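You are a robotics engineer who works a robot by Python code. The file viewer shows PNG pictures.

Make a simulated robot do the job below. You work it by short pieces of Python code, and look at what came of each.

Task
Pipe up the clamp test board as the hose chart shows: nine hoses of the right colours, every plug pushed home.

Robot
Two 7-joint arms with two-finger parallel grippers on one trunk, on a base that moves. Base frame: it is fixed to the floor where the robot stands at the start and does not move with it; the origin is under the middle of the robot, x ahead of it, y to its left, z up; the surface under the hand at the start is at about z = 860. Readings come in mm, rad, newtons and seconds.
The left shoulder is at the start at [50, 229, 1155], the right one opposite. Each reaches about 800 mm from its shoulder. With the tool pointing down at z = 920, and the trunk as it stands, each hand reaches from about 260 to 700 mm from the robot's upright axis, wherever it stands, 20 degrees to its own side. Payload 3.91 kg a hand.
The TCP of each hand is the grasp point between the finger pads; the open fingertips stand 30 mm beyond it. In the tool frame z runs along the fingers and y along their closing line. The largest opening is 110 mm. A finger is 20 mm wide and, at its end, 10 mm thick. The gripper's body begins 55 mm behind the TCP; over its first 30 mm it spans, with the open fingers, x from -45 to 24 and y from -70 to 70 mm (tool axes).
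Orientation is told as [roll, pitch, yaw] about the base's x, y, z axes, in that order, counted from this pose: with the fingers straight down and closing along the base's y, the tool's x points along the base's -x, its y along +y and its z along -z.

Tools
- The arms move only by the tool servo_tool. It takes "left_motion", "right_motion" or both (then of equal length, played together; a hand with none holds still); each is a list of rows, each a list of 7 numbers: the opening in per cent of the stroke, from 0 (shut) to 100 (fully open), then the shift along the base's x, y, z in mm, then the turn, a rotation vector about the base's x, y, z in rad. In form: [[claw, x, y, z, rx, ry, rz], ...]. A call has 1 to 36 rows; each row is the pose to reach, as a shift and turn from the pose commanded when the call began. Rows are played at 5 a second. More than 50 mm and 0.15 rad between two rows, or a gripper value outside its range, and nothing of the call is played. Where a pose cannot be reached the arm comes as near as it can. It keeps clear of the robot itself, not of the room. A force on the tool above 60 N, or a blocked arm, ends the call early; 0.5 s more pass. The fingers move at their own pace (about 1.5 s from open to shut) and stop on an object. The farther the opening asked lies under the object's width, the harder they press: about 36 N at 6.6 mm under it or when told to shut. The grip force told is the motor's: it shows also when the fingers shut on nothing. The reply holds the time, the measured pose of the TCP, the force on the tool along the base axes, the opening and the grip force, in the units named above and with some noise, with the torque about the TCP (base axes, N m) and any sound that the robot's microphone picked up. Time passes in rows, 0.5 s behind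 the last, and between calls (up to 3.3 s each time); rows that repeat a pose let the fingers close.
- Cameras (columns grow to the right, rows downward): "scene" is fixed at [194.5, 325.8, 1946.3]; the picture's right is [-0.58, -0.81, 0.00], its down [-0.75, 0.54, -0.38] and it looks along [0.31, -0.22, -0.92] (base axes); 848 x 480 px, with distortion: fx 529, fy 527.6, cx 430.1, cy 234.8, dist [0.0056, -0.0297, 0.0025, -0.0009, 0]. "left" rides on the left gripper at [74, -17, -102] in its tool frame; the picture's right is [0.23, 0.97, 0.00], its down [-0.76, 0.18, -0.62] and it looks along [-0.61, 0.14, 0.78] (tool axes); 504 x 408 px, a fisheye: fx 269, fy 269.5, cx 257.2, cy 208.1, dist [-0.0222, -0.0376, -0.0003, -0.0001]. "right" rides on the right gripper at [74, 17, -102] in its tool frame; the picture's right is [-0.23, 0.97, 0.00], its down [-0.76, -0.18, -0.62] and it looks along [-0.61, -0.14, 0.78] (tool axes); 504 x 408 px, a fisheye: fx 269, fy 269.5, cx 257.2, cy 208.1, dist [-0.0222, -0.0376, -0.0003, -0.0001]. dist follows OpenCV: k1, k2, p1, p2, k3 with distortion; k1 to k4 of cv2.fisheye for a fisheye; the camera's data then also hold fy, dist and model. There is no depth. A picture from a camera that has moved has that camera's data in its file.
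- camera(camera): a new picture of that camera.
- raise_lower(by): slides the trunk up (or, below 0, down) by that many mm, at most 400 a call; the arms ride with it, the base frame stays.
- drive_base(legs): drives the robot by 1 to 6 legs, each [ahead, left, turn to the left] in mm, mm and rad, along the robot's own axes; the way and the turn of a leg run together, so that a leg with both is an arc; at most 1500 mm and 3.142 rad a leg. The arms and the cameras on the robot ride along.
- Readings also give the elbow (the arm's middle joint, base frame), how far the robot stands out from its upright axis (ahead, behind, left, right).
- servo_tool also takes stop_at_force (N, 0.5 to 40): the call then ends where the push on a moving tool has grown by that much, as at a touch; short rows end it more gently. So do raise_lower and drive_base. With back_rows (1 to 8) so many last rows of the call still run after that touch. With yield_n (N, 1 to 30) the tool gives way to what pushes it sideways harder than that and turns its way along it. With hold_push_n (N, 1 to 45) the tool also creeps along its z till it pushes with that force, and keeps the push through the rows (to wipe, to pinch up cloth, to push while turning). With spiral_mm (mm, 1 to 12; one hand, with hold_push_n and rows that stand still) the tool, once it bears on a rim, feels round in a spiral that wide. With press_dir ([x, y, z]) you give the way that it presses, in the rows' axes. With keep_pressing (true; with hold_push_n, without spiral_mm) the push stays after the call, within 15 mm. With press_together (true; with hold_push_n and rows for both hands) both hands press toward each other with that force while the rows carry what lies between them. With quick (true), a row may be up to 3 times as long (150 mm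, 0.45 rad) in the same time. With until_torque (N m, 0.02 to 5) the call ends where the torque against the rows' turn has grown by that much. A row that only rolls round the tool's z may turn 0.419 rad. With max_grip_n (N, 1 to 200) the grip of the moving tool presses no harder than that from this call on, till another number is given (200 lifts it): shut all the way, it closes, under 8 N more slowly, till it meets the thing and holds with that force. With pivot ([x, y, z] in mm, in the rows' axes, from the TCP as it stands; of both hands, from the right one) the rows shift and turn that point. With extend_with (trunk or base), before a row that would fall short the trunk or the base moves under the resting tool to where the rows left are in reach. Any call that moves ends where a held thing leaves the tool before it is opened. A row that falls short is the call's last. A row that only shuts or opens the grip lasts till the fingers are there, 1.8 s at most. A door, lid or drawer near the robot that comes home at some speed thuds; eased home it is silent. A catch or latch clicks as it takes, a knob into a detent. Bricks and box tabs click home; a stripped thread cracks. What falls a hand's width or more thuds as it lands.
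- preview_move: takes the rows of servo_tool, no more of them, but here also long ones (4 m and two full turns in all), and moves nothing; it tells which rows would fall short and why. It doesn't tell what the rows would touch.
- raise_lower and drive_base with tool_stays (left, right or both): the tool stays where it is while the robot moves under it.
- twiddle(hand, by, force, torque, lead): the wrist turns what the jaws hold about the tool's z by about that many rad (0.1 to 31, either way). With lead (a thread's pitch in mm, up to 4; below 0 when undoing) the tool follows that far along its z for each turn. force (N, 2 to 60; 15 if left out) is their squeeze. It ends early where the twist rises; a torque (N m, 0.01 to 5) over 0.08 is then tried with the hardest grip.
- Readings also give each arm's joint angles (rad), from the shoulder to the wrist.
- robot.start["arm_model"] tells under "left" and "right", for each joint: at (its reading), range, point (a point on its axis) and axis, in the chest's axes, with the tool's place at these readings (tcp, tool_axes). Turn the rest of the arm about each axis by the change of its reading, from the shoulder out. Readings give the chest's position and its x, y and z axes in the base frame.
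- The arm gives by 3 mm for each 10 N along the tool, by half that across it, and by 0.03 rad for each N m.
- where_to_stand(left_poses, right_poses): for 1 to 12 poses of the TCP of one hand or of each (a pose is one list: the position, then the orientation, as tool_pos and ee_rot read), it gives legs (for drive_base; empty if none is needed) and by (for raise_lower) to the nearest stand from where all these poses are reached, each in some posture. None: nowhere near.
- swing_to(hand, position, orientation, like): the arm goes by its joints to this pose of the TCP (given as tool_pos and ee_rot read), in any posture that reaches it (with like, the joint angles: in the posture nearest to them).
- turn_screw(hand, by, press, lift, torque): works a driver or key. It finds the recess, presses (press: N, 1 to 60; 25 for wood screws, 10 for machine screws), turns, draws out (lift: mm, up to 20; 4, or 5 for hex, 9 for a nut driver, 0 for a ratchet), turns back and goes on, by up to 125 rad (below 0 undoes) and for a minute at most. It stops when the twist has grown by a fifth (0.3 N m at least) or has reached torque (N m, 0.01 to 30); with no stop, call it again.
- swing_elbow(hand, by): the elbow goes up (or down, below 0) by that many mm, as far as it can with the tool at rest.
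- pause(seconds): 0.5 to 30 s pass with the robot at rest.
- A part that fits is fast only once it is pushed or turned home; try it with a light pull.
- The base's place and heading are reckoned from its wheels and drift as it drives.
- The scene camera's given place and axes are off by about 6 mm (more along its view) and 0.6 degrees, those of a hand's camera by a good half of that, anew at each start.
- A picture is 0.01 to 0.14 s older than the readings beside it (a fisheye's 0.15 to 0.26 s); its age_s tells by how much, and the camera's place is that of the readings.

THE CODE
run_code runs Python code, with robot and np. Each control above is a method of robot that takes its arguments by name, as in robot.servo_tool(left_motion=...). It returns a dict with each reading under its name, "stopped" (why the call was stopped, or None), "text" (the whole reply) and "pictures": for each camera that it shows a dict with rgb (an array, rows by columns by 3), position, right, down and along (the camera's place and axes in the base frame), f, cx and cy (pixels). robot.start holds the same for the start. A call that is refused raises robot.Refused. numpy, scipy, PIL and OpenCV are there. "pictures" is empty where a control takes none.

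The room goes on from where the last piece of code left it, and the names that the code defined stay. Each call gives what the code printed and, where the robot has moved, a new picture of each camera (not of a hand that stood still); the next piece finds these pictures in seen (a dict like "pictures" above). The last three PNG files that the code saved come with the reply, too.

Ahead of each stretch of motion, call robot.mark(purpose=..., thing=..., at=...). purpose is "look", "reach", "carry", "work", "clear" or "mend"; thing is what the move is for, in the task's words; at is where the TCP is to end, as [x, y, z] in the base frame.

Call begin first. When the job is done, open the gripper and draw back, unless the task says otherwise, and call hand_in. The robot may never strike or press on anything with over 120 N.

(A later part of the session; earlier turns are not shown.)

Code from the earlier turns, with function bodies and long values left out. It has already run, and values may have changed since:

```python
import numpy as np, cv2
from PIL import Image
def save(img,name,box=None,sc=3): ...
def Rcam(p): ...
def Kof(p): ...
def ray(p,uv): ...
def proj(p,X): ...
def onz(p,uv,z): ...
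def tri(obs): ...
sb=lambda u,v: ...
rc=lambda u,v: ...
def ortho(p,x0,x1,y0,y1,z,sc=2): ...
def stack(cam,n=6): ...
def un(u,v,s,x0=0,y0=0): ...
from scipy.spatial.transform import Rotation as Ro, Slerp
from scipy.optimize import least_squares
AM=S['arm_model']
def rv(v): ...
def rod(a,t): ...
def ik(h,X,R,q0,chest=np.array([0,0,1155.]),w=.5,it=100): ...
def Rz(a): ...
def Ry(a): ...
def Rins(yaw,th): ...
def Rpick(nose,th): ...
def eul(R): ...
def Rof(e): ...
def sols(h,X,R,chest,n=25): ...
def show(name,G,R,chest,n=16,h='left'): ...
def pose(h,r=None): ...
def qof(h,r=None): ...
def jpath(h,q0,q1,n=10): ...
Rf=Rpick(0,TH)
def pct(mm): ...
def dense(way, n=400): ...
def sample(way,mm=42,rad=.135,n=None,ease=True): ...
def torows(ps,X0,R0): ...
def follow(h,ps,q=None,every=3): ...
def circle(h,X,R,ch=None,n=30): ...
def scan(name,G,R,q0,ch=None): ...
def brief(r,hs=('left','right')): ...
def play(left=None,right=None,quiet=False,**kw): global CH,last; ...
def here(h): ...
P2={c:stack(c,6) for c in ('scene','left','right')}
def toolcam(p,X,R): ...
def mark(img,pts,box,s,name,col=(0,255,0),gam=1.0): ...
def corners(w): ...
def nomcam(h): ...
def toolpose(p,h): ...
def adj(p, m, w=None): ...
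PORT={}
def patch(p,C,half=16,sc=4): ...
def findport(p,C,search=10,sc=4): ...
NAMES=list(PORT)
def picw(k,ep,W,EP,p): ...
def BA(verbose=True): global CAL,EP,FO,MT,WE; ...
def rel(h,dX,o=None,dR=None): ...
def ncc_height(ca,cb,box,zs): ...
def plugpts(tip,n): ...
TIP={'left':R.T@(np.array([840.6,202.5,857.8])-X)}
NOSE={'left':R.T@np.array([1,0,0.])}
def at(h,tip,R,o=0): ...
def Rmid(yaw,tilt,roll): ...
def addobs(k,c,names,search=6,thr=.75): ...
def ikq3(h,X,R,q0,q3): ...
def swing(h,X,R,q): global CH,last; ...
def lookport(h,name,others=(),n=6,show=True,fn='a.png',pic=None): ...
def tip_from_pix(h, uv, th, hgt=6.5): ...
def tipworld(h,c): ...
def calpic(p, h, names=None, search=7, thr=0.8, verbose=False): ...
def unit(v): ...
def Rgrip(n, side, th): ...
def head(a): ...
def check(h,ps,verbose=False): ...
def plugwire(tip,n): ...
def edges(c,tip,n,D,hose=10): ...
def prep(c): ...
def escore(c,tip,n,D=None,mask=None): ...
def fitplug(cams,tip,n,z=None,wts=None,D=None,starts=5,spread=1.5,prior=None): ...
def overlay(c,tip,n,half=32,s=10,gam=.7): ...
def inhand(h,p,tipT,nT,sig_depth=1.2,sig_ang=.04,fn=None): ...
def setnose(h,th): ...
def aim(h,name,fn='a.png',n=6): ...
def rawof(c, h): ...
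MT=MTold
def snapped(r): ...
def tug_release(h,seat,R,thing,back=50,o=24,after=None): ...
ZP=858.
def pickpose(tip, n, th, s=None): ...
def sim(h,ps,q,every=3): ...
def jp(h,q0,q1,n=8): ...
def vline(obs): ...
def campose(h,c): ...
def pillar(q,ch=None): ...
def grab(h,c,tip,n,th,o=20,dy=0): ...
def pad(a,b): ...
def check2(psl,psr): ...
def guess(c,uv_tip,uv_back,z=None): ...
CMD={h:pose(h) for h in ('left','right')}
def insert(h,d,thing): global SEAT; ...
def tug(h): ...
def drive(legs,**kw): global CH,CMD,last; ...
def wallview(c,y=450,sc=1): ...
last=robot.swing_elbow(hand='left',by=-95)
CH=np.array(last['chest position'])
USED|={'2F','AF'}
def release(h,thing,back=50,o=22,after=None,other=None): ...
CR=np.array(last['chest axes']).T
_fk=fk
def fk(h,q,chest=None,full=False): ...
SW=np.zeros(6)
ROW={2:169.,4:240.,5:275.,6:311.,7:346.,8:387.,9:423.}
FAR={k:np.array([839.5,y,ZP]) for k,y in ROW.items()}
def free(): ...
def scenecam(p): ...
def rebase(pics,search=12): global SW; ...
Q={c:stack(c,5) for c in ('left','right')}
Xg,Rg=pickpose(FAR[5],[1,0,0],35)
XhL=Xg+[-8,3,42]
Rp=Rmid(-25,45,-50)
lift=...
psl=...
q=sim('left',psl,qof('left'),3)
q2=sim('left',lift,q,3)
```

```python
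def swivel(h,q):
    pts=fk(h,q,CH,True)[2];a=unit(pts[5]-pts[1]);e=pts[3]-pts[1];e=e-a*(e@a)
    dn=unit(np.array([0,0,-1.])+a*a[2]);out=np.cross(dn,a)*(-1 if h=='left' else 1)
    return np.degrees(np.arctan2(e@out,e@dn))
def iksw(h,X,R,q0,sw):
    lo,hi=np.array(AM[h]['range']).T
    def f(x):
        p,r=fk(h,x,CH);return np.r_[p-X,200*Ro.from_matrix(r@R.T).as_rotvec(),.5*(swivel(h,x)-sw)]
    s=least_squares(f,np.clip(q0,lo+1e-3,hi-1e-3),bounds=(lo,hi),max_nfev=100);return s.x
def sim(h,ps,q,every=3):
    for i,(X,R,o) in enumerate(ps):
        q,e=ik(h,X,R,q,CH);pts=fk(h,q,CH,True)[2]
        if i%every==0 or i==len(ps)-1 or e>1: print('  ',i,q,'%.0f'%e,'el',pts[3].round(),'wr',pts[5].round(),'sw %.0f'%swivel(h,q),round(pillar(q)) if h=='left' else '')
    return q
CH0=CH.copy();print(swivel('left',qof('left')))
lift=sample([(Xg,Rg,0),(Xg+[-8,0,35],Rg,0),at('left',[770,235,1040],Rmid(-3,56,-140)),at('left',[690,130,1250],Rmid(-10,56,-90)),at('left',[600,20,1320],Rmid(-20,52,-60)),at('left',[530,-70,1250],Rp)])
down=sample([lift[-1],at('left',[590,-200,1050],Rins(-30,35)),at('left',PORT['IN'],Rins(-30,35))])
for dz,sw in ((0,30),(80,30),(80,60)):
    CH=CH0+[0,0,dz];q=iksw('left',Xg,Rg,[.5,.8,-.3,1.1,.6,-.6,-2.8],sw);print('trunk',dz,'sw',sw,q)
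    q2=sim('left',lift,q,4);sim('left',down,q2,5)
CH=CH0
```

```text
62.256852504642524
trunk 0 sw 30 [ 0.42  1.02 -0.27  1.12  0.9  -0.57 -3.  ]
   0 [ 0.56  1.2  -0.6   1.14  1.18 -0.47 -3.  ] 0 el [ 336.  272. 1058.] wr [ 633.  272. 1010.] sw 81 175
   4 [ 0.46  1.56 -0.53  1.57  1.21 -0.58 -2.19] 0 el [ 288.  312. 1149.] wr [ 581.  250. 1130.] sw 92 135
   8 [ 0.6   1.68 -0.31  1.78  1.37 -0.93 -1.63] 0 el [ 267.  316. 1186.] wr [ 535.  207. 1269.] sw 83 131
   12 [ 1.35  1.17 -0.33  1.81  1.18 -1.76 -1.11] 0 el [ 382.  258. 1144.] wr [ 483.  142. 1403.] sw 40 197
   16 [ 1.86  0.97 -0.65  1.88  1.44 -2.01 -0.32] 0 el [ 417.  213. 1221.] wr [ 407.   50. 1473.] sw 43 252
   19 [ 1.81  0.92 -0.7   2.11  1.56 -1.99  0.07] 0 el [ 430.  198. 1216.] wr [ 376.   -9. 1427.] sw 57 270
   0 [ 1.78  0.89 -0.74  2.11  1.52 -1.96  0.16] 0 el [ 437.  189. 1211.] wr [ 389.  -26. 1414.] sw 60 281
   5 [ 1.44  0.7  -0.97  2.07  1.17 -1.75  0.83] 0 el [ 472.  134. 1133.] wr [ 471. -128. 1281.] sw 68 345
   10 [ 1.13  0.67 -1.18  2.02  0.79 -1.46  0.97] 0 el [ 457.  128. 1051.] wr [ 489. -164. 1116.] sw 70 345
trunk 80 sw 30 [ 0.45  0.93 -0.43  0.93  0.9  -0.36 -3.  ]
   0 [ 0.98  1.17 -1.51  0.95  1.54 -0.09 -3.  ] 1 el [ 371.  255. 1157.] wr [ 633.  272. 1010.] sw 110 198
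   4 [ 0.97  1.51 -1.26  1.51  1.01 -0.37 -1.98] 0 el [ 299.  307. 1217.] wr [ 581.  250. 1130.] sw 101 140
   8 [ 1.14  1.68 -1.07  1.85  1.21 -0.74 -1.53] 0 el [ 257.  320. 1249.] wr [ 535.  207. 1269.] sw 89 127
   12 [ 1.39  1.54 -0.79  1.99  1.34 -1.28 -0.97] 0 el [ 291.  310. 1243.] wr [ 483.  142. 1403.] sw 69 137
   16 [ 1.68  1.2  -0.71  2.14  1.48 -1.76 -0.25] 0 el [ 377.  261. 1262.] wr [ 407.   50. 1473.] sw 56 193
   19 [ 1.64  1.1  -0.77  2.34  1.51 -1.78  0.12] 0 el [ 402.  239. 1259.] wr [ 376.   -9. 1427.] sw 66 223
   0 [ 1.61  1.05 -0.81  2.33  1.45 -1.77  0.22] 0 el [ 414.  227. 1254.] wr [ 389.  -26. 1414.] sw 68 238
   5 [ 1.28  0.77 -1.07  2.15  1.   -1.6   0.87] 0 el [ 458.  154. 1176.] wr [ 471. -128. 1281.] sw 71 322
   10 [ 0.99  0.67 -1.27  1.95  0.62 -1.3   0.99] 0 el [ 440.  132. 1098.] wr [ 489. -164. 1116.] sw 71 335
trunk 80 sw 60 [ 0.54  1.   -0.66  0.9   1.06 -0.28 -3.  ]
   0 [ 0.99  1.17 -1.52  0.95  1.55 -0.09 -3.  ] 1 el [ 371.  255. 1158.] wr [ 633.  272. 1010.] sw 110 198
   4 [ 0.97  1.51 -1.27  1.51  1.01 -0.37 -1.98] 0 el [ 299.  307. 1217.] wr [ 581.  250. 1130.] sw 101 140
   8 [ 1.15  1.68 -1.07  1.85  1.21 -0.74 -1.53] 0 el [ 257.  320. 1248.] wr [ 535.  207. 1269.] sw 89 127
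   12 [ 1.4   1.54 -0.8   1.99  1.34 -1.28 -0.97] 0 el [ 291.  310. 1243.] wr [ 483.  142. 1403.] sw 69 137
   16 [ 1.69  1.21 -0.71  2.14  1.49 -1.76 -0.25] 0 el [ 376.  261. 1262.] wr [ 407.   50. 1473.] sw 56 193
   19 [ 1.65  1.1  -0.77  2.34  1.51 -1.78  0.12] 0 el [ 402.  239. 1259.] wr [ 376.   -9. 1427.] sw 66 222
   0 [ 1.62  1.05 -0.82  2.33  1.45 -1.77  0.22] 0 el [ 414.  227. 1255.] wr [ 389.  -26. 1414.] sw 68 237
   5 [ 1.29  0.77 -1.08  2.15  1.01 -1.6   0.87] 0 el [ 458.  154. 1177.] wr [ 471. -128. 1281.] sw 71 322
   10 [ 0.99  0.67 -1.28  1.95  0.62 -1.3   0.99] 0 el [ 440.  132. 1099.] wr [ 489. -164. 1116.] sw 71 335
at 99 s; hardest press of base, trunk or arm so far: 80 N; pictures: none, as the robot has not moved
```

```python
def seefar(k,span=(0,-4,4)):
    pic=stack('left',5);c=adj(pic,MT['left'])
    t,nn,s=max((fitplug([c],FAR[k]+[dx,dy,0],[1,0,0.],z=ZP,starts=2) for dx in span for dy in span),key=lambda a:a[2])
    print('plug',t,np.round(nn,3).tolist(),'score %.0f'%s,'vs',t-FAR[k]);Image.fromarray(overlay(c,t,nn,45,6)).save('b.png');return c,t,nn
robot.mark(purpose='reach',thing='black hose, far plug',at=list(map(float,Xg)))
play(psl+[psl[-1]]*2)
c_,t,nn=seefar(5);print(swivel('left',qof('left')))
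```

```text
t 103.6 stopped: None
left [785.  274.2 919.4] F [0.5, -0.8, 0.1] T [0.0, -0.02, 0.01] w 21.1 g 0.1 q [ 0.56  1.24 -0.6   1.18  1.21 -0.49 -3.  ] el [ 332.  279. 1071.]
  >> left joints allow a turn about the tool's z of: [0.0, -6.283]
  >> hardest press of base, trunk or arm so far: 80 N
  >> stops so far: 1
plug [842.5  276.09 858.  ] [1.0, -0.006, 0.0] score 42 vs [-1.52  3.65  0.  ]
82.09849248319502
at 104 s; hardest press of base, trunk or arm so far: 80 N; pictures: scene, left, b.png
```

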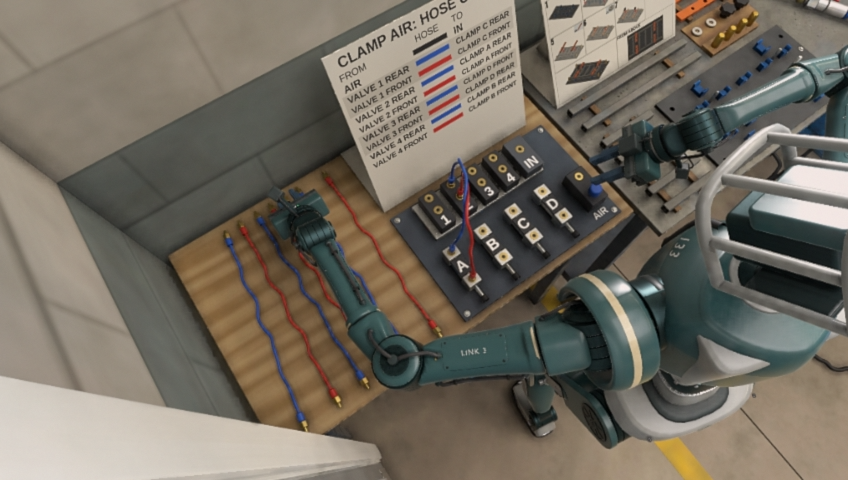

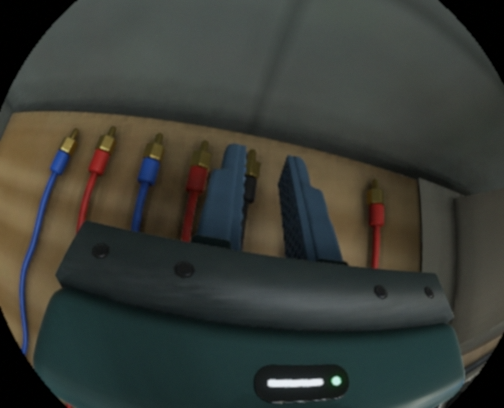

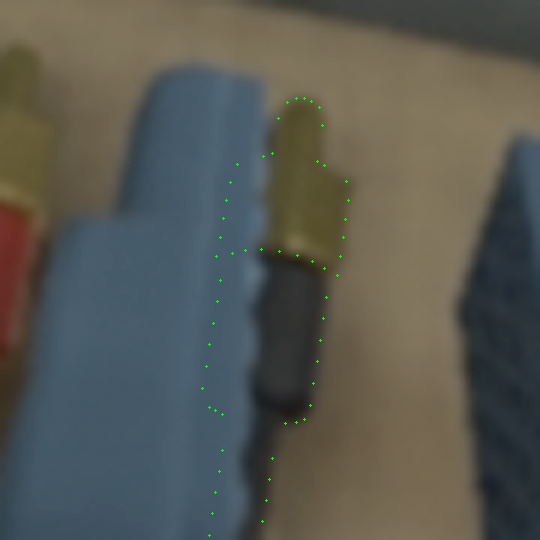

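```python
off=t-FAR[5]
for k in FAR: FAR[k]=FAR[k]+off
for k,(a,b) in {2:((376,180),(377,226)),6:((206,141),(196,190)),7:((160,134),(147,182)),8:((113,127),(97,172)),9:((76,129),(57,172))}.items():
    t_,n_,s=fitplug([c_],*guess(c_,a,b),z=ZP,starts=3);print(k,t_,np.round(n_,3).tolist(),round(s));FAR[k]=t_
    if k>=8: globals()['N%d'%k]=n_
def grab(h,c,tip,n,th,o=20,dy=0):
    Xe,Re=campose(h,c);Xg,Rg=pickpose(tip,n,th);d=Xg-Xe+[0,dy,0];dR=Rg@Re.T
    print('move',d,'turn',np.degrees(Ro.from_matrix(dR).as_rotvec()))
    H=-d[2];zs=[z for z in (H*.72,H*.45) if z>9]
    ps=[rel(h,[d[0]*(1 if i else .7),d[1]*(1 if i else .7),d[2]+z],o,dR) for i,z in enumerate(zs)]+[rel(h,d+[0,0,z],o,dR) for z in (7,2.5,0)]
    r=play(**{h:ps},stop_at_force=4,quiet=True);print(r['stopped'],r[h+'_tool_pos'],r[h+'_ft_force'])
    if r['stopped'] and r[h+'_tool_pos'][2]-Xg[2]>3: print('touched early');return None
    play(**{h:[rel(h,[0,0,.3 if r['stopped'] else 0],0)]*3})
    pic=stack(h,5);X,R=toolpose(pic,h)
    zc=np.mean([(X+R@[-10,0,30])[2],(pose(h)[0]+R@[-10,0,30])[2],ZP-6.6]);print('corner z %.1f'%zc)
    setnose(h,th);up=np.array([np.cos(np.radians(th)),0,-np.sin(np.radians(th))])
    t0=Rg.T@(np.array(tip)-Xg)-up*(zc-(ZP-6.6));t0[1]=0
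    t,nn,im=inhand(h,pic,t0,NOSE[h],.4,.012,'a.png');t[1]=Y0[h];TIP[h]=t;return pic
Y0={'left':.2,'right':-.3}
pic=grab('left',c_,t,nn,35,21)
```

```text
2 [842.32 169.06 858.  ] [0.999, 0.035, 0.0] 58
6 [842.57 311.93 858.  ] [1.0, 0.008, 0.0] 53
7 [842.55 347.62 858.  ] [1.0, -0.002, 0.0] 69
8 [843.58 388.64 858.  ] [0.999, -0.051, 0.0] 65
9 [838.28 424.97 858.  ] [0.99, -0.138, 0.0] 76
move [  7.33   2.61 -42.26] turn [ 0.44  0.2  -0.26]
None [792.6, 277.1, 877.6] [-0.6, -0.2, -0.1]
t 106.8 stopped: None
left [792.5 278.1 876.8] F [-0.2, -0.4, 0.6] T [0.01, 0.01, 0.02] w 11.9 g 36.1 q [ 0.83  1.24 -1.09  1.06  1.36 -0.3  -3.  ] el [ 353.  270. 1082.]
  >> left joints allow a turn about the tool's z of: [0.0, -6.283]
  >> hardest press of base, trunk or arm so far: 80 N
  >> stops so far: 1
corner z 851.5
in hand [13.48 -0.72 51.81] angle 35.1 ny 0.003 shift [ 0.26 -0.72  0.06] score 27.0
at 107 s; hardest press of base, trunk or arm so far: 80 N; pictures: scene, left, a.png
```

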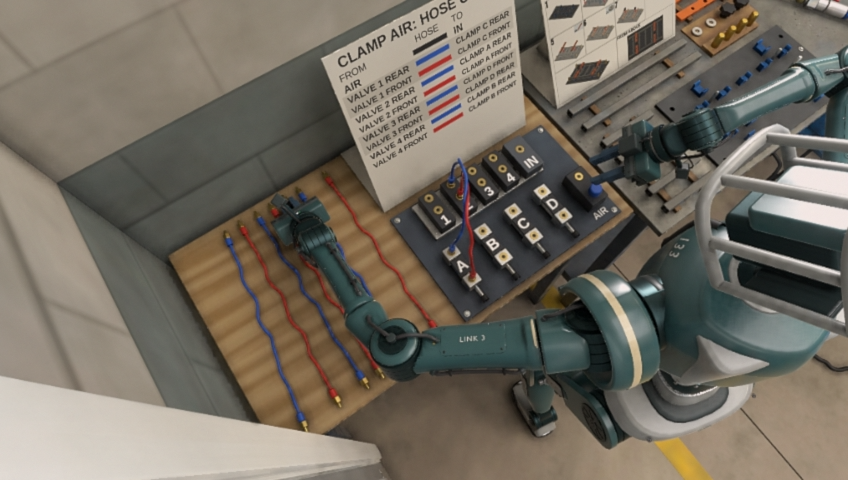

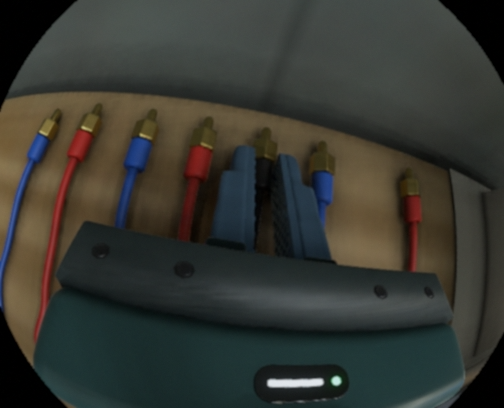

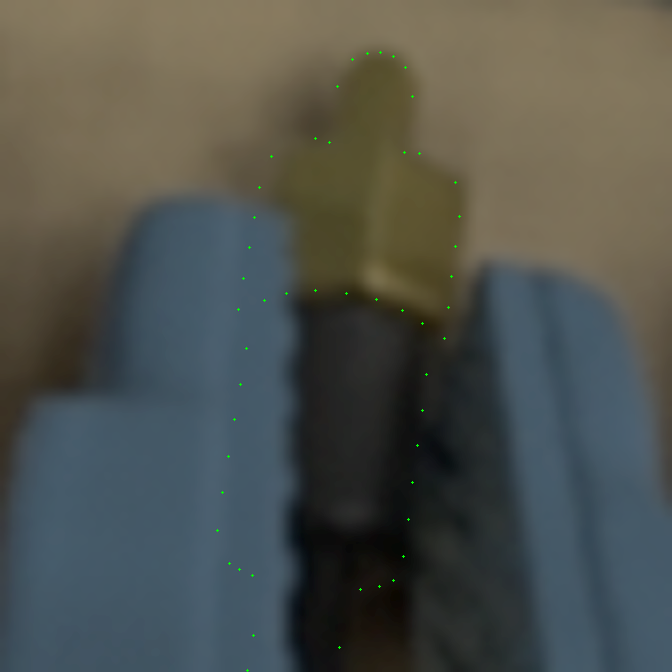

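```python
Y0['left']=-.1;TIP['left'][1]=-.1
def liftway(y):
    return [here('left'),rel('left',[-8,0,35]),at('left',[775,y-5,1020],Rmid(0,56,-150)),at('left',[700,y-25,1160],Rmid(-3,57,-115)),at('left',[645,min(y-80,190),1280],Rmid(-8,56,-90))]
lift=sample(liftway(277)+[at('left',[590,50,1325],Rmid(-18,52,-65)),at('left',[535,-65,1260],Rp)])
q2=sim('left',lift,qof('left'),2);check('left',lift);sim('left',down,q2,5)
```

```text
0 [ 0.85  1.29 -1.08  1.13  1.32 -0.36 -2.95] 0 el [ 343.  278. 1090.] wr [ 633.  278. 1010.] sw 95 170
   2 [ 0.87  1.46 -1.03  1.37  1.25 -0.47 -2.57] 0 el [ 310.  301. 1127.] wr [ 606.  275. 1078.] sw 94 146
   4 [ 0.92  1.61 -0.99  1.57  1.24 -0.56 -2.22] 0 el [ 277.  315. 1158.] wr [ 573.  266. 1137.] sw 94 132
   6 [ 0.99  1.73 -0.92  1.7   1.35 -0.69 -1.99] 0 el [ 245.  321. 1180.] wr [ 539.  262. 1200.] sw 91 126
   8 [ 1.07  1.81 -0.81  1.79  1.45 -0.85 -1.76] 0 el [ 222.  324. 1192.] wr [ 505.  254. 1265.] sw 85 123
   10 [ 1.12  1.77 -0.59  1.8   1.51 -1.13 -1.55] 0 el [ 228.  323. 1188.] wr [ 476.  240. 1337.] sw 73 124
   12 [ 1.35  1.48 -0.38  1.78  1.38 -1.61 -1.3 ] 0 el [ 304.  305. 1161.] wr [ 449.  211. 1407.] sw 46 142
   14 [ 1.65  1.21 -0.44  1.78  1.31 -1.94 -0.98] 0 el [ 374.  263. 1178.] wr [ 428.  159. 1455.] sw 31 190
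   16 [ 1.85  1.07 -0.6   1.83  1.4  -2.01 -0.58] 0 el [ 399.  235. 1211.] wr [ 409.   97. 1478.] sw 36 225
   18 [ 1.91  0.98 -0.72  1.95  1.53 -2.01 -0.19] 0 el [ 414.  214. 1227.] wr [ 391.   31. 1465.] sw 49 250
   20 [ 1.87  0.93 -0.74  2.06  1.58 -1.98  0.04] 0 el [ 426.  201. 1222.] wr [ 381.   -5. 1437.] sw 56 266
left 21 rows; err 0.0 pillar 123 elbow z min 1090 end q [ 1.87  0.93 -0.74  2.06  1.58 -1.98  0.04] el [ 426.  201. 1222.] | every row is in reach
   0 [ 1.82  0.9  -0.78  2.11  1.54 -1.94  0.16] 0 el [ 434.  193. 1214.] wr [ 389.  -26. 1414.] sw 61 276
   5 [ 1.48  0.72 -1.01  2.07  1.19 -1.73  0.84] 0 el [ 471.  138. 1140.] wr [ 471. -128. 1281.] sw 70 342
   10 [ 1.16  0.68 -1.22  2.03  0.81 -1.44  0.99] 0 el [ 459.  130. 1058.] wr [ 489. -164. 1116.] sw 72 345
at 107 s; hardest press of base, trunk or arm so far: 80 N; pictures: scene
```

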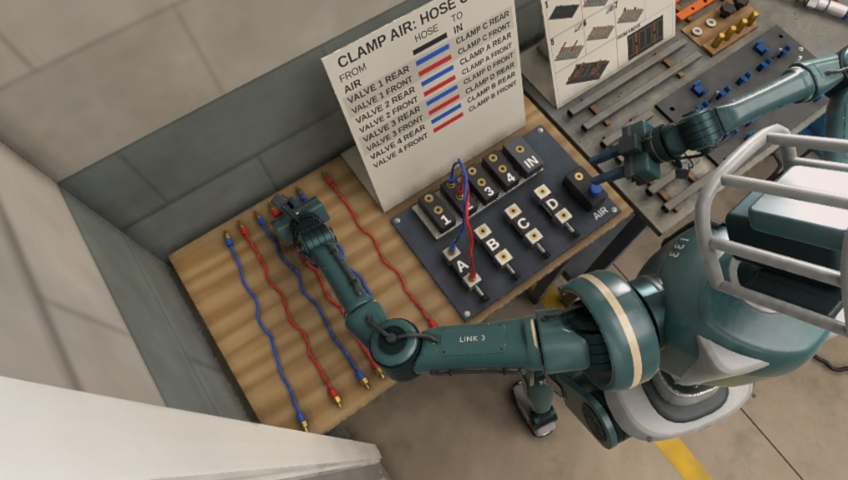

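```python
lift=sample(liftway(277))
robot.mark(purpose='carry',thing='black hose, to IN and AIR',at=list(map(float,at('left',PORT['IN'],Rins(-30,35))[0])))
play(lift+[lift[-1]]*2)
Q={c:stack(c,4) for c in ('scene','right')};save(Q['right']['rgb'],'a.png',(280,60,504,280),5)
```

```text
t 110.1 stopped: None
left [ 600.9  181.7 1311.1] F [-0.4, -0.8, -0.8] T [0.05, -0.02, 0.02] w 11.8 g 35.8 q [ 1.26  1.4  -0.22  1.79  1.32 -1.71 -1.25] el [ 323.  296. 1157.]
  >> left joints allow a turn about the tool's z of: [1.745, -4.363]
  >> hardest press of base, trunk or arm so far: 80 N
  >> stops so far: 1
at 112 s; hardest press of base, trunk or arm so far: 80 N; pictures: scene, left, a.png
```

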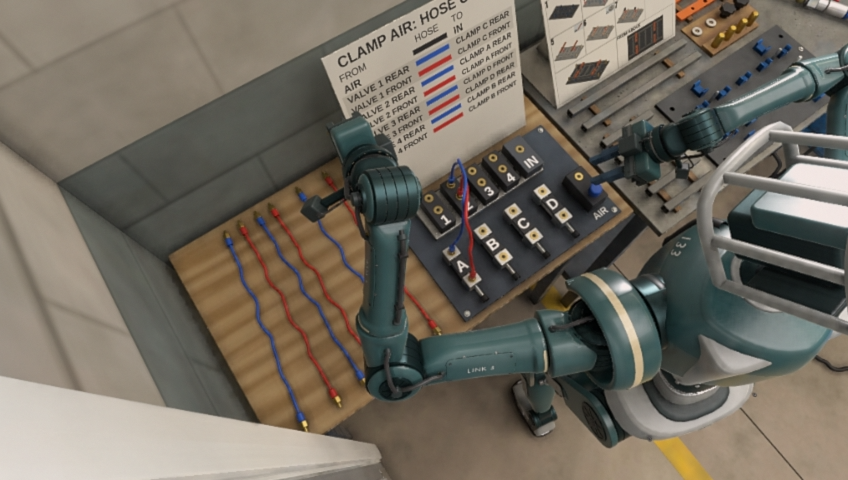

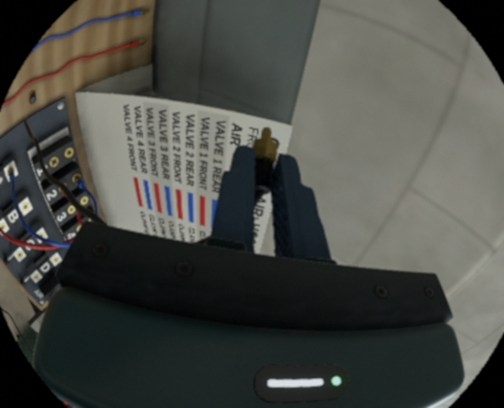

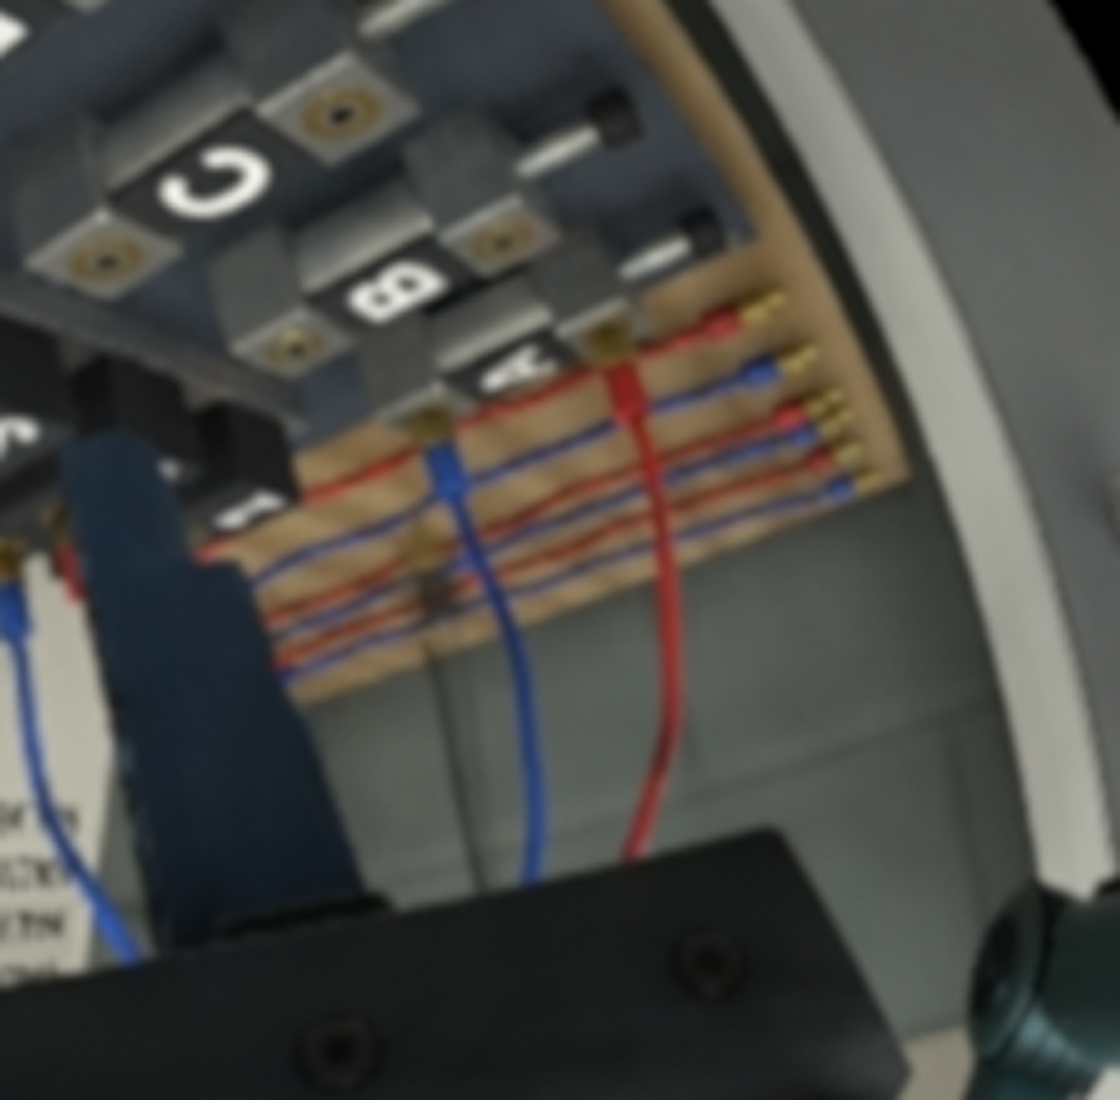

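```python
rows=[];rows2=[]
for i in range(8):
    last=robot.pause(seconds=.5)
    p=robot.camera(camera='right')['pictures']['right'];pl=robot.camera(camera='left')['pictures']['left']
    rows.append(mark(p['rgb'],[[0,0]],(340,140,400,220),4,None,gam=.7));rows2.append(mark(pl['rgb'],[[0,0]],(0,60,60,140),4,None,gam=.7));print(last['clock'],end=' ')
Image.fromarray(np.vstack([np.hstack(rows),np.hstack(rows2)])).save('a.png')
```

```text
116.1 117.1 118.3 119.3 120.3 121.3 122.2 123.2
at 124 s; hardest press of base, trunk or arm so far: 80 N; pictures: scene, a.png
```

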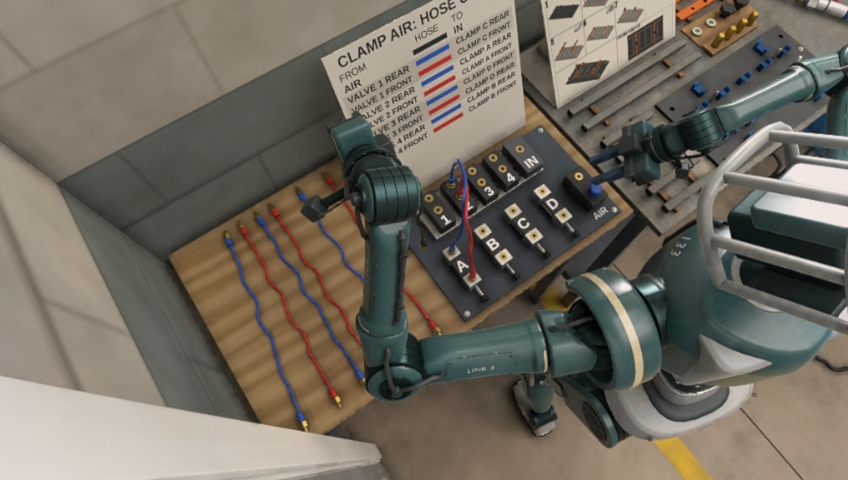

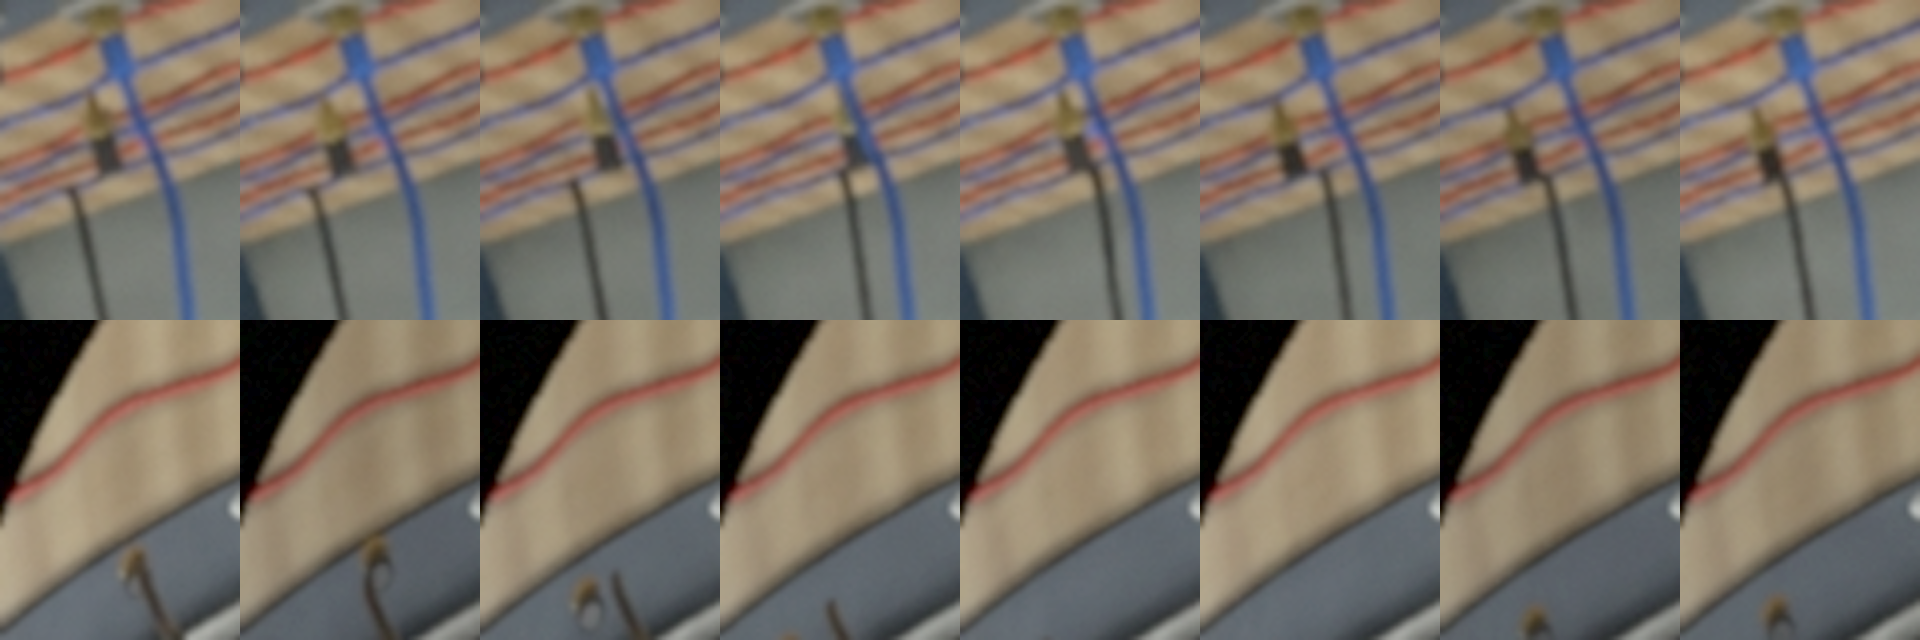

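```python
cl=adj(pl,MT['left']);cr_=adj(p,MT['right'])
for a,b in [((34,117),(363,163)),((20,135),(363,164))]: print(*tri([(cl,a),(cr_,b)]))
X,R,_=here('left');tipL=X+R@TIP['left'];print(tipL,R@NOSE['left'])
ps=sample([here('left'),at('left',[510,215,1270],Rmid(-8,54,-85)),at('left',[490,215,1235],Rmid(-8,54,-85))]);sim('left',ps,qof('left'),1);check('left',ps)
Rq=Rins(35,35)
for G in ([420,140,852],[400,125,852]):
    psr=sample([here('right'),at('right',[365,-120,960],Rins(35,35),30),at('right',np.array(G)+[-45,-35,50],Rq,30),at('right',G,Rq,30)]);sim('right',psr,qof('right'),4);check('right',psr)
```

```text
[554.16 120.79 900.42] [13.6, 13.6]
[531.79 102.79 907.56] [0.5, 0.5]
[ 645.  190. 1280.] [ 0.75  0.47 -0.46]
   0 [ 1.03  1.43  0.06  1.84  1.36 -1.74 -1.24] 0 el [ 313.  301. 1152.] wr [ 424.  209. 1416.] sw 38 146
   1 [ 0.92  1.34  0.33  1.91  1.32 -1.94 -1.24] 0 el [ 329.  292. 1132.] wr [ 390.  217. 1416.] sw 24 155
   2 [ 0.73  1.36  0.59  1.96  1.4  -2.01 -1.2 ] 0 el [ 314.  299. 1128.] wr [ 356.  224. 1416.] sw 19 148
   3 [ 0.18  1.41  1.16  2.02  1.53 -2.01 -1.13] 0 el [ 282.  311. 1128.] wr [ 322.  229. 1414.] sw 19 136
   4 [-0.16  1.34  1.52  2.11  1.59 -2.01 -1.12] 0 el [ 261.  314. 1104.] wr [ 299.  229. 1390.] sw 17 133
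   5 [-0.19  1.29  1.55  2.15  1.59 -2.01 -1.12] 0 el [ 256.  313. 1092.] wr [ 295.  229. 1378.] sw 16 134
left 6 rows; err 0.0 pillar 133 elbow z min 1092 end q [-0.19  1.29  1.55  2.15  1.59 -2.01 -1.12] el [ 256.  313. 1092.] | every row is in reach
   0 [ 1.84  0.53 -1.7   2.32 -1.89  0.93 -2.28] 0 el [ 286. -631. 1228.] wr [ 329. -336. 1185.] sw 102 
   4 [ 1.81 -0.13 -1.66  2.15 -2.06  1.27 -1.6 ] 0 el [ 366. -445. 1228.] wr [ 267. -169. 1162.] sw 105 
   7 [ 1.39 -0.4  -1.57  1.81 -2.31  1.45 -1.84] 19 el [ 365. -363. 1107.] wr [ 278.  -76. 1136.] sw 80 
   8 [ 1.25 -0.4  -1.57  1.76 -2.42  1.39 -1.93] 44 el [ 356. -360. 1070.] wr [ 287.  -71. 1117.] sw 73 
   9 [ 1.07 -0.4  -1.57  1.71 -2.57  1.33 -2.03] 68 el [ 337. -355. 1024.] wr [ 292.  -65. 1089.] sw 63 
   10 [ 0.9  -0.4  -1.57  1.63 -2.72  1.25 -2.14] 84 el [ 311. -348.  984.] wr [ 298.  -56. 1056.] sw 53 
   11 [ 0.83 -0.4  -1.57  1.53 -2.78  1.15 -2.21] 91 el [ 300. -345.  970.] wr [ 315.  -50. 1028.] sw 50 
   12 [ 0.82 -0.4  -1.57  1.49 -2.79  1.11 -2.22] 94 el [ 297. -344.  967.] wr [ 321.  -49. 1019.] sw 50 
right 13 rows; err 93.6 pillar 1000000000 elbow z min 967 end q [ 0.82 -0.4  -1.57  1.49 -2.79  1.11 -2.22] el [ 297. -344.  967.] | right hand would fall short: row 6, 7, 8, 9, 10, 11, 12, 13 (row 6: the arm would meet the robot's body; short by 39.0 mm and 0.0 rad; no clear posture reaches the last pose from here; it does with the base 0.0 mm ahead and 200.0 to the left; with extend_with the robot looks for a place from which the rows are in reach)
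   0 [ 1.84  0.53 -1.7   2.32 -1.88  0.93 -2.29] 0 el [ 286. -631. 1228.] wr [ 330. -336. 1186.] sw 102 
   4 [ 1.82 -0.12 -1.66  2.17 -2.06  1.27 -1.59] 0 el [ 366. -450. 1229.] wr [ 265. -174. 1163.] sw 105 
   7 [ 1.38 -0.4  -1.57  1.85 -2.32  1.5  -1.81] 15 el [ 364. -362. 1104.] wr [ 266.  -80. 1137.] sw 79 
   8 [ 1.22 -0.4  -1.57  1.81 -2.45  1.45 -1.91] 39 el [ 353. -359. 1061.] wr [ 273.  -75. 1117.] sw 71 
   9 [ 1.   -0.4  -1.57  1.76 -2.63  1.41 -2.04] 61 el [ 327. -352. 1007.] wr [ 274.  -68. 1088.] sw 59 
   10 [ 0.81 -0.4  -1.57  1.68 -2.8   1.34 -2.16] 75 el [ 296. -343.  966.] wr [ 277.  -57. 1055.] sw 48 
   11 [ 0.77 -0.4  -1.57  1.58 -2.83  1.24 -2.21] 80 el [ 288. -341.  958.] wr [ 296.  -50. 1030.] sw 47 
   12 [ 0.76 -0.4  -1.57  1.54 -2.84  1.2  -2.23] 81 el [ 287. -341.  956.] wr [ 303.  -48. 1022.] sw 46 
right 13 rows; err 81.4 pillar 1000000000 elbow z min 956 end q [ 0.76 -0.4  -1.57  1.54 -2.84  1.2  -2.23] el [ 287. -341.  956.] | right hand would fall short: row 6, 7, 8, 9, 10, 11, 12, 13 (row 6: the arm would meet the robot's body; short by 37.0 mm and 0.0 rad; no clear posture reaches the last pose from here; it does with the base -141.0 mm ahead and 141.0 to the left; with extend_with the robot looks for a place from which the rows are in reach)
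at 124 s; hardest press of base, trunk or arm so far: 80 N; pictures: scene
```

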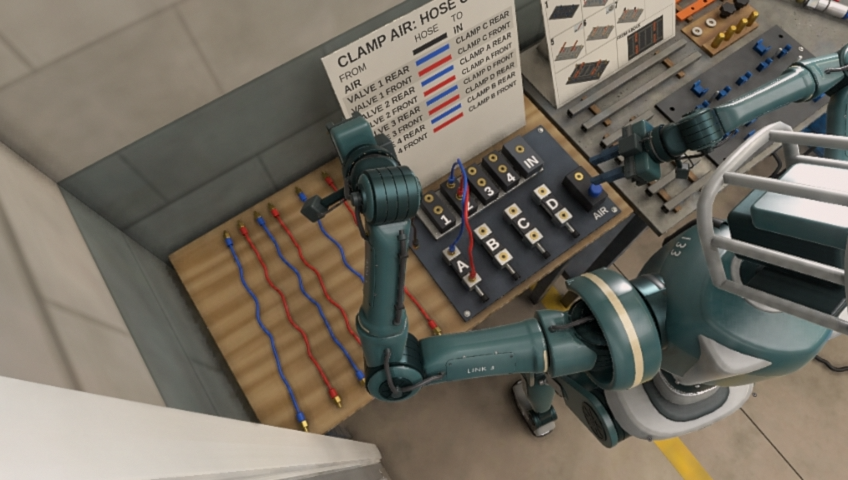

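```python
def hang(G,R):
    # where the held tip must be for the free plug's tip to hang at G
    tail=-R@NOSE['left'];el=np.arcsin(tail[2]);hd=unit([tail[0],tail[1],0])
    off=np.interp(np.degrees(el),[0,27,60],[138,143,125]);drop=np.interp(np.degrees(el),[0,27,60],[405,373,335])
    return at('left',np.array(G,float)-hd*off+[0,0,drop],R)
for Ra,Rb_,Rc_ in [(Rmid(0,58,-105),Rmid(0,58,-105),Rmid(-20,48,-70)),(Rmid(5,62,-120),Rmid(0,60,-120),Rmid(-20,50,-80))]:
    way=[here('left'),hang([410,105,915],Ra),hang([370,35,915],Rb_),hang([368,-100,915],Rc_),hang([372,-165,900],Rc_),hang([372,-165,853],Rc_)]
    ps=sample(way,mm=28);print([ (w[0]+w[1]@TIP['left']).round().tolist() for w in way]);sim('left',ps,qof('left'),3);check('left',ps)
```

```text
[[645.0, 190.0, 1280.0], [525.0, 187.0, 1299.0], [485.0, 117.0, 1299.0], [486.0, -36.0, 1268.0], [490.0, -101.0, 1253.0], [490.0, -101.0, 1206.0]]
   0 [ 1.22  1.49 -0.2   1.84  1.39 -1.67 -1.24] 0 el [ 301.  306. 1165.] wr [ 428.  202. 1417.] sw 44 141
   3 [ 1.33  1.76 -0.27  2.04  1.59 -1.64 -1.23] 0 el [ 221.  324. 1188.] wr [ 343.  184. 1425.] sw 48 123
   6 [ 1.15  1.87  0.03  2.22  1.74 -1.67 -1.07] 0 el [ 191.  323. 1213.] wr [ 284.  130. 1424.] sw 48 124
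   9 [ 0.75  2.11  0.32  2.24  1.98 -1.42 -0.75] 0 el [ 161.  296. 1291.] wr [ 291.   66. 1435.] sw 82 151
   12 [ 0.5   2.27  0.46  2.23  2.17 -1.17 -0.46] 0 el [ 168.  262. 1347.] wr [ 314.   15. 1434.] sw 112 185
   15 [ 0.33  2.48  0.57  2.27  2.17 -0.96 -0.27] 0 el [ 172.  209. 1400.] wr [ 319.  -53. 1409.] sw 142 238
   17 [ 0.33  2.49  0.52  2.39  2.08 -0.85 -0.17] 0 el [ 171.  207. 1402.] wr [ 319.  -53. 1372.] sw 144 240
left 18 rows; err 0.0 pillar 122 elbow z min 1165 end q [ 0.33  2.49  0.52  2.39  2.08 -0.85 -0.17] el [ 171.  207. 1402.] | every row is in reach
[[645.0, 190.0, 1280.0], [524.0, 185.0, 1311.0], [491.0, 105.0, 1309.0], [493.0, -42.0, 1276.0], [497.0, -107.0, 1261.0], [497.0, -107.0, 1214.0]]
   0 [ 1.23  1.48 -0.2   1.85  1.38 -1.68 -1.26] 0 el [ 303.  305. 1165.] wr [ 427.  200. 1418.] sw 43 142
   3 [ 1.31  1.72 -0.22  2.08  1.51 -1.68 -1.34] 0 el [ 233.  323. 1187.] wr [ 340.  171. 1423.] sw 46 124
   6 [ 1.08  1.87  0.1   2.24  1.69 -1.66 -1.28] 0 el [ 195.  322. 1218.] wr [ 283.  120. 1422.] sw 50 125
   9 [ 0.72  2.11  0.36  2.25  1.94 -1.41 -0.96] 0 el [ 164.  295. 1295.] wr [ 290.   60. 1435.] sw 84 152
   12 [ 0.48  2.27  0.49  2.23  2.13 -1.15 -0.61] 0 el [ 171.  261. 1348.] wr [ 314.   11. 1434.] sw 113 186
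   15 [ 0.31  2.49  0.59  2.27  2.13 -0.94 -0.41] 0 el [ 175.  207. 1402.] wr [ 319.  -56. 1409.] sw 143 240
   17 [ 0.31  2.5   0.54  2.38  2.04 -0.84 -0.3 ] 0 el [ 174.  205. 1404.] wr [ 319.  -56. 1372.] sw 145 242
left 18 rows; err 0.0 pillar 122 elbow z min 1165 end q [ 0.31  2.5   0.54  2.38  2.04 -0.84 -0.3 ] el [ 174.  205. 1404.] | every row is in reach
at 124 s; hardest press of base, trunk or arm so far: 80 N; pictures: scene
```

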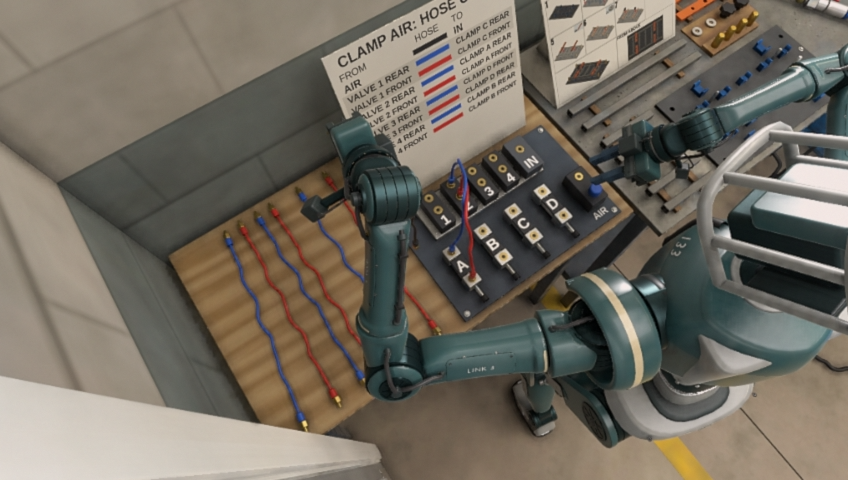

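```python
Ra=Rmid(0,58,-105);Rc_=Rmid(-20,48,-70)
way=[here('left'),hang([410,105,915],Ra),hang([370,35,915],Ra),hang([368,-100,915],Rc_),hang([372,-165,900],Rc_),hang([372,-165,853],Rc_)]
ps=sample(way,mm=28)
for nm,yaw in (('IN',-30),('4R',-35),('3R',-37),('4F',-10)):
    dn=sample([ps[-1],at('left',PORT[nm]+[-15,10,130],Rins(yaw,35)),at('left',PORT[nm]-[0,0,22],Rins(yaw,35))])
    print(nm,robot.preview_move(left_motion=torows(ps+dn,*CMD['left']))['text'])
    q=qof('left')
    for X_,R_,o in ps+dn: q,e=ik('left',X_,R_,q,CH)
    print(q,'%.1f'%e,fk('left',q,CH,True)[2][3].round())
Rq=Rins(35,35);psr=sample([here('right'),at('right',[330,-205,915],Rq,30),at('right',[372,-165,857],Rq,30)]);check('right',psr)
```

```text
IN left hand would fall short: row 31, 32 (row 31: joint 1, 2 at its end (1 is at the shoulder); short by 7.0 mm and 0.0 rad; another posture of the arm reaches the last pose; with extend_with the robot looks for a place from which the rows are in reach)
[-1.15  2.57  0.87  2.04  0.96 -0.8   1.51] 7.6 [ 469.  101. 1254.]
4R every row is in reach
[-0.96  2.5   0.57  2.06  0.94 -0.54  1.42] 0.0 [ 444.  129. 1289.]
3R every row is in reach
[-0.85  2.34  0.41  2.1   0.97 -0.44  1.22] 0.0 [ 416.  179. 1289.]
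4F every row is in reach
[-1.08  2.57  0.78  2.17  0.93 -1.03  1.92] 0.0 [ 463.  104. 1270.]
right 7 rows; err 5.7 pillar 1000000000 elbow z min 1152 end q [ 1.58  0.06 -1.93  2.25 -2.44  1.21 -1.58] el [ 364. -506. 1152.] | right hand would fall short: row 3, 4 (row 3: joint 4 at its end (1 is at the shoulder); short by 15.0 mm and 0.035 rad; another posture of the arm reaches the last pose; with extend_with the robot looks for a place from which the rows are in reach)
at 124 s; hardest press of base, trunk or arm so far: 80 N; pictures: scene
```

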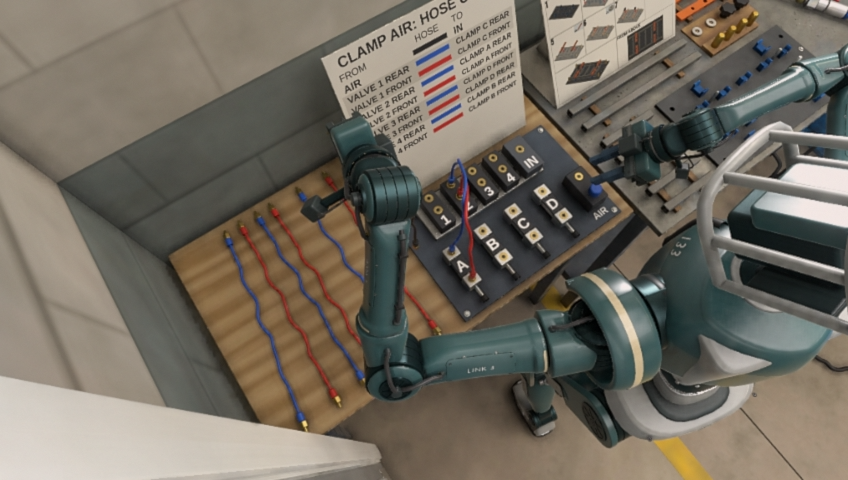

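```python
import inspect
S=robot.camera(camera='scene');p=S['pictures']['scene'];save(p['rgb'],'a.png',None,2)
pl=robot.camera(camera='left')['pictures']['left'];pr=robot.camera(camera='right')['pictures']['right']
save(np.hstack([pl['rgb'],pr['rgb']]),'b.png',None,1.9)
print(last['text'])
print({h:np.round(AM[h]['range'],2).tolist() for h in AM})
```

```text
clock: 123.2
left_tool_pos: [601.1, 181.3, 1311.1]
left_ee_rot: [0.977, 0.004, -1.709]
left_ft_force: [-0.1, 0.1, -0.1]
left_mean force: [0.11, 0.21, -0.26]
left_ft_torque: [0.05, -0.03, -0.03]
left_gripper_width: 11.8
left_grip_force: 36.0
left_joint angles: [1.264, 1.401, -0.223, 1.792, 1.319, -1.702, -1.253]
left_elbow: [323.2, 296.0, 1157.2]
right_tool_pos: [420.2, -269.8, 1038.7]
right_ee_rot: [-0.001, -0.667, 0.867]
right_ft_force: [0.6, 0.0, 0.6]
right_mean force: [0.29, -0.01, -0.12]
right_ft_torque: [-0.02, -0.01, 0.01]
right_gripper_width: 36.0
right_grip_force: 0.0
right_joint angles: [1.841, 0.614, -1.716, 2.286, -1.799, 0.874, -2.463]
right_elbow: [265.8, -652.8, 1225.4]
trunk travel left (down, up): [-377.0, 126.0]
robot x, y, heading: [75.8, -189.0, -0.266]
stands out: [443.0, 295.0, 594.0, 453.0]
chest position: [77.3, -190.5, 1156.7]
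chest axes: [[0.964, -0.266, 0.0], [0.266, 0.964, 0.0], [0.0, 0.0, 1.0]]
hardest press of base, trunk or arm so far: 80 N
stops so far: 1
{'left': [[-1.15, 2.97], [-0.4, 2.57], [-2.57, 2.57], [0.03, 2.51], [-2.86, 2.86], [-2.01, 2.01], [-3.0, 3.0]], 'right': [[-1.15, 2.97], [-0.4, 2.57], [-2.57, 2.57], [0.03, 2.51], [-2.86, 2.86], [-2.01, 2.01], [-3.0, 3.0]]}
at 124 s; hardest press of base, trunk or arm so far: 80 N; pictures: a.png, b.png
```

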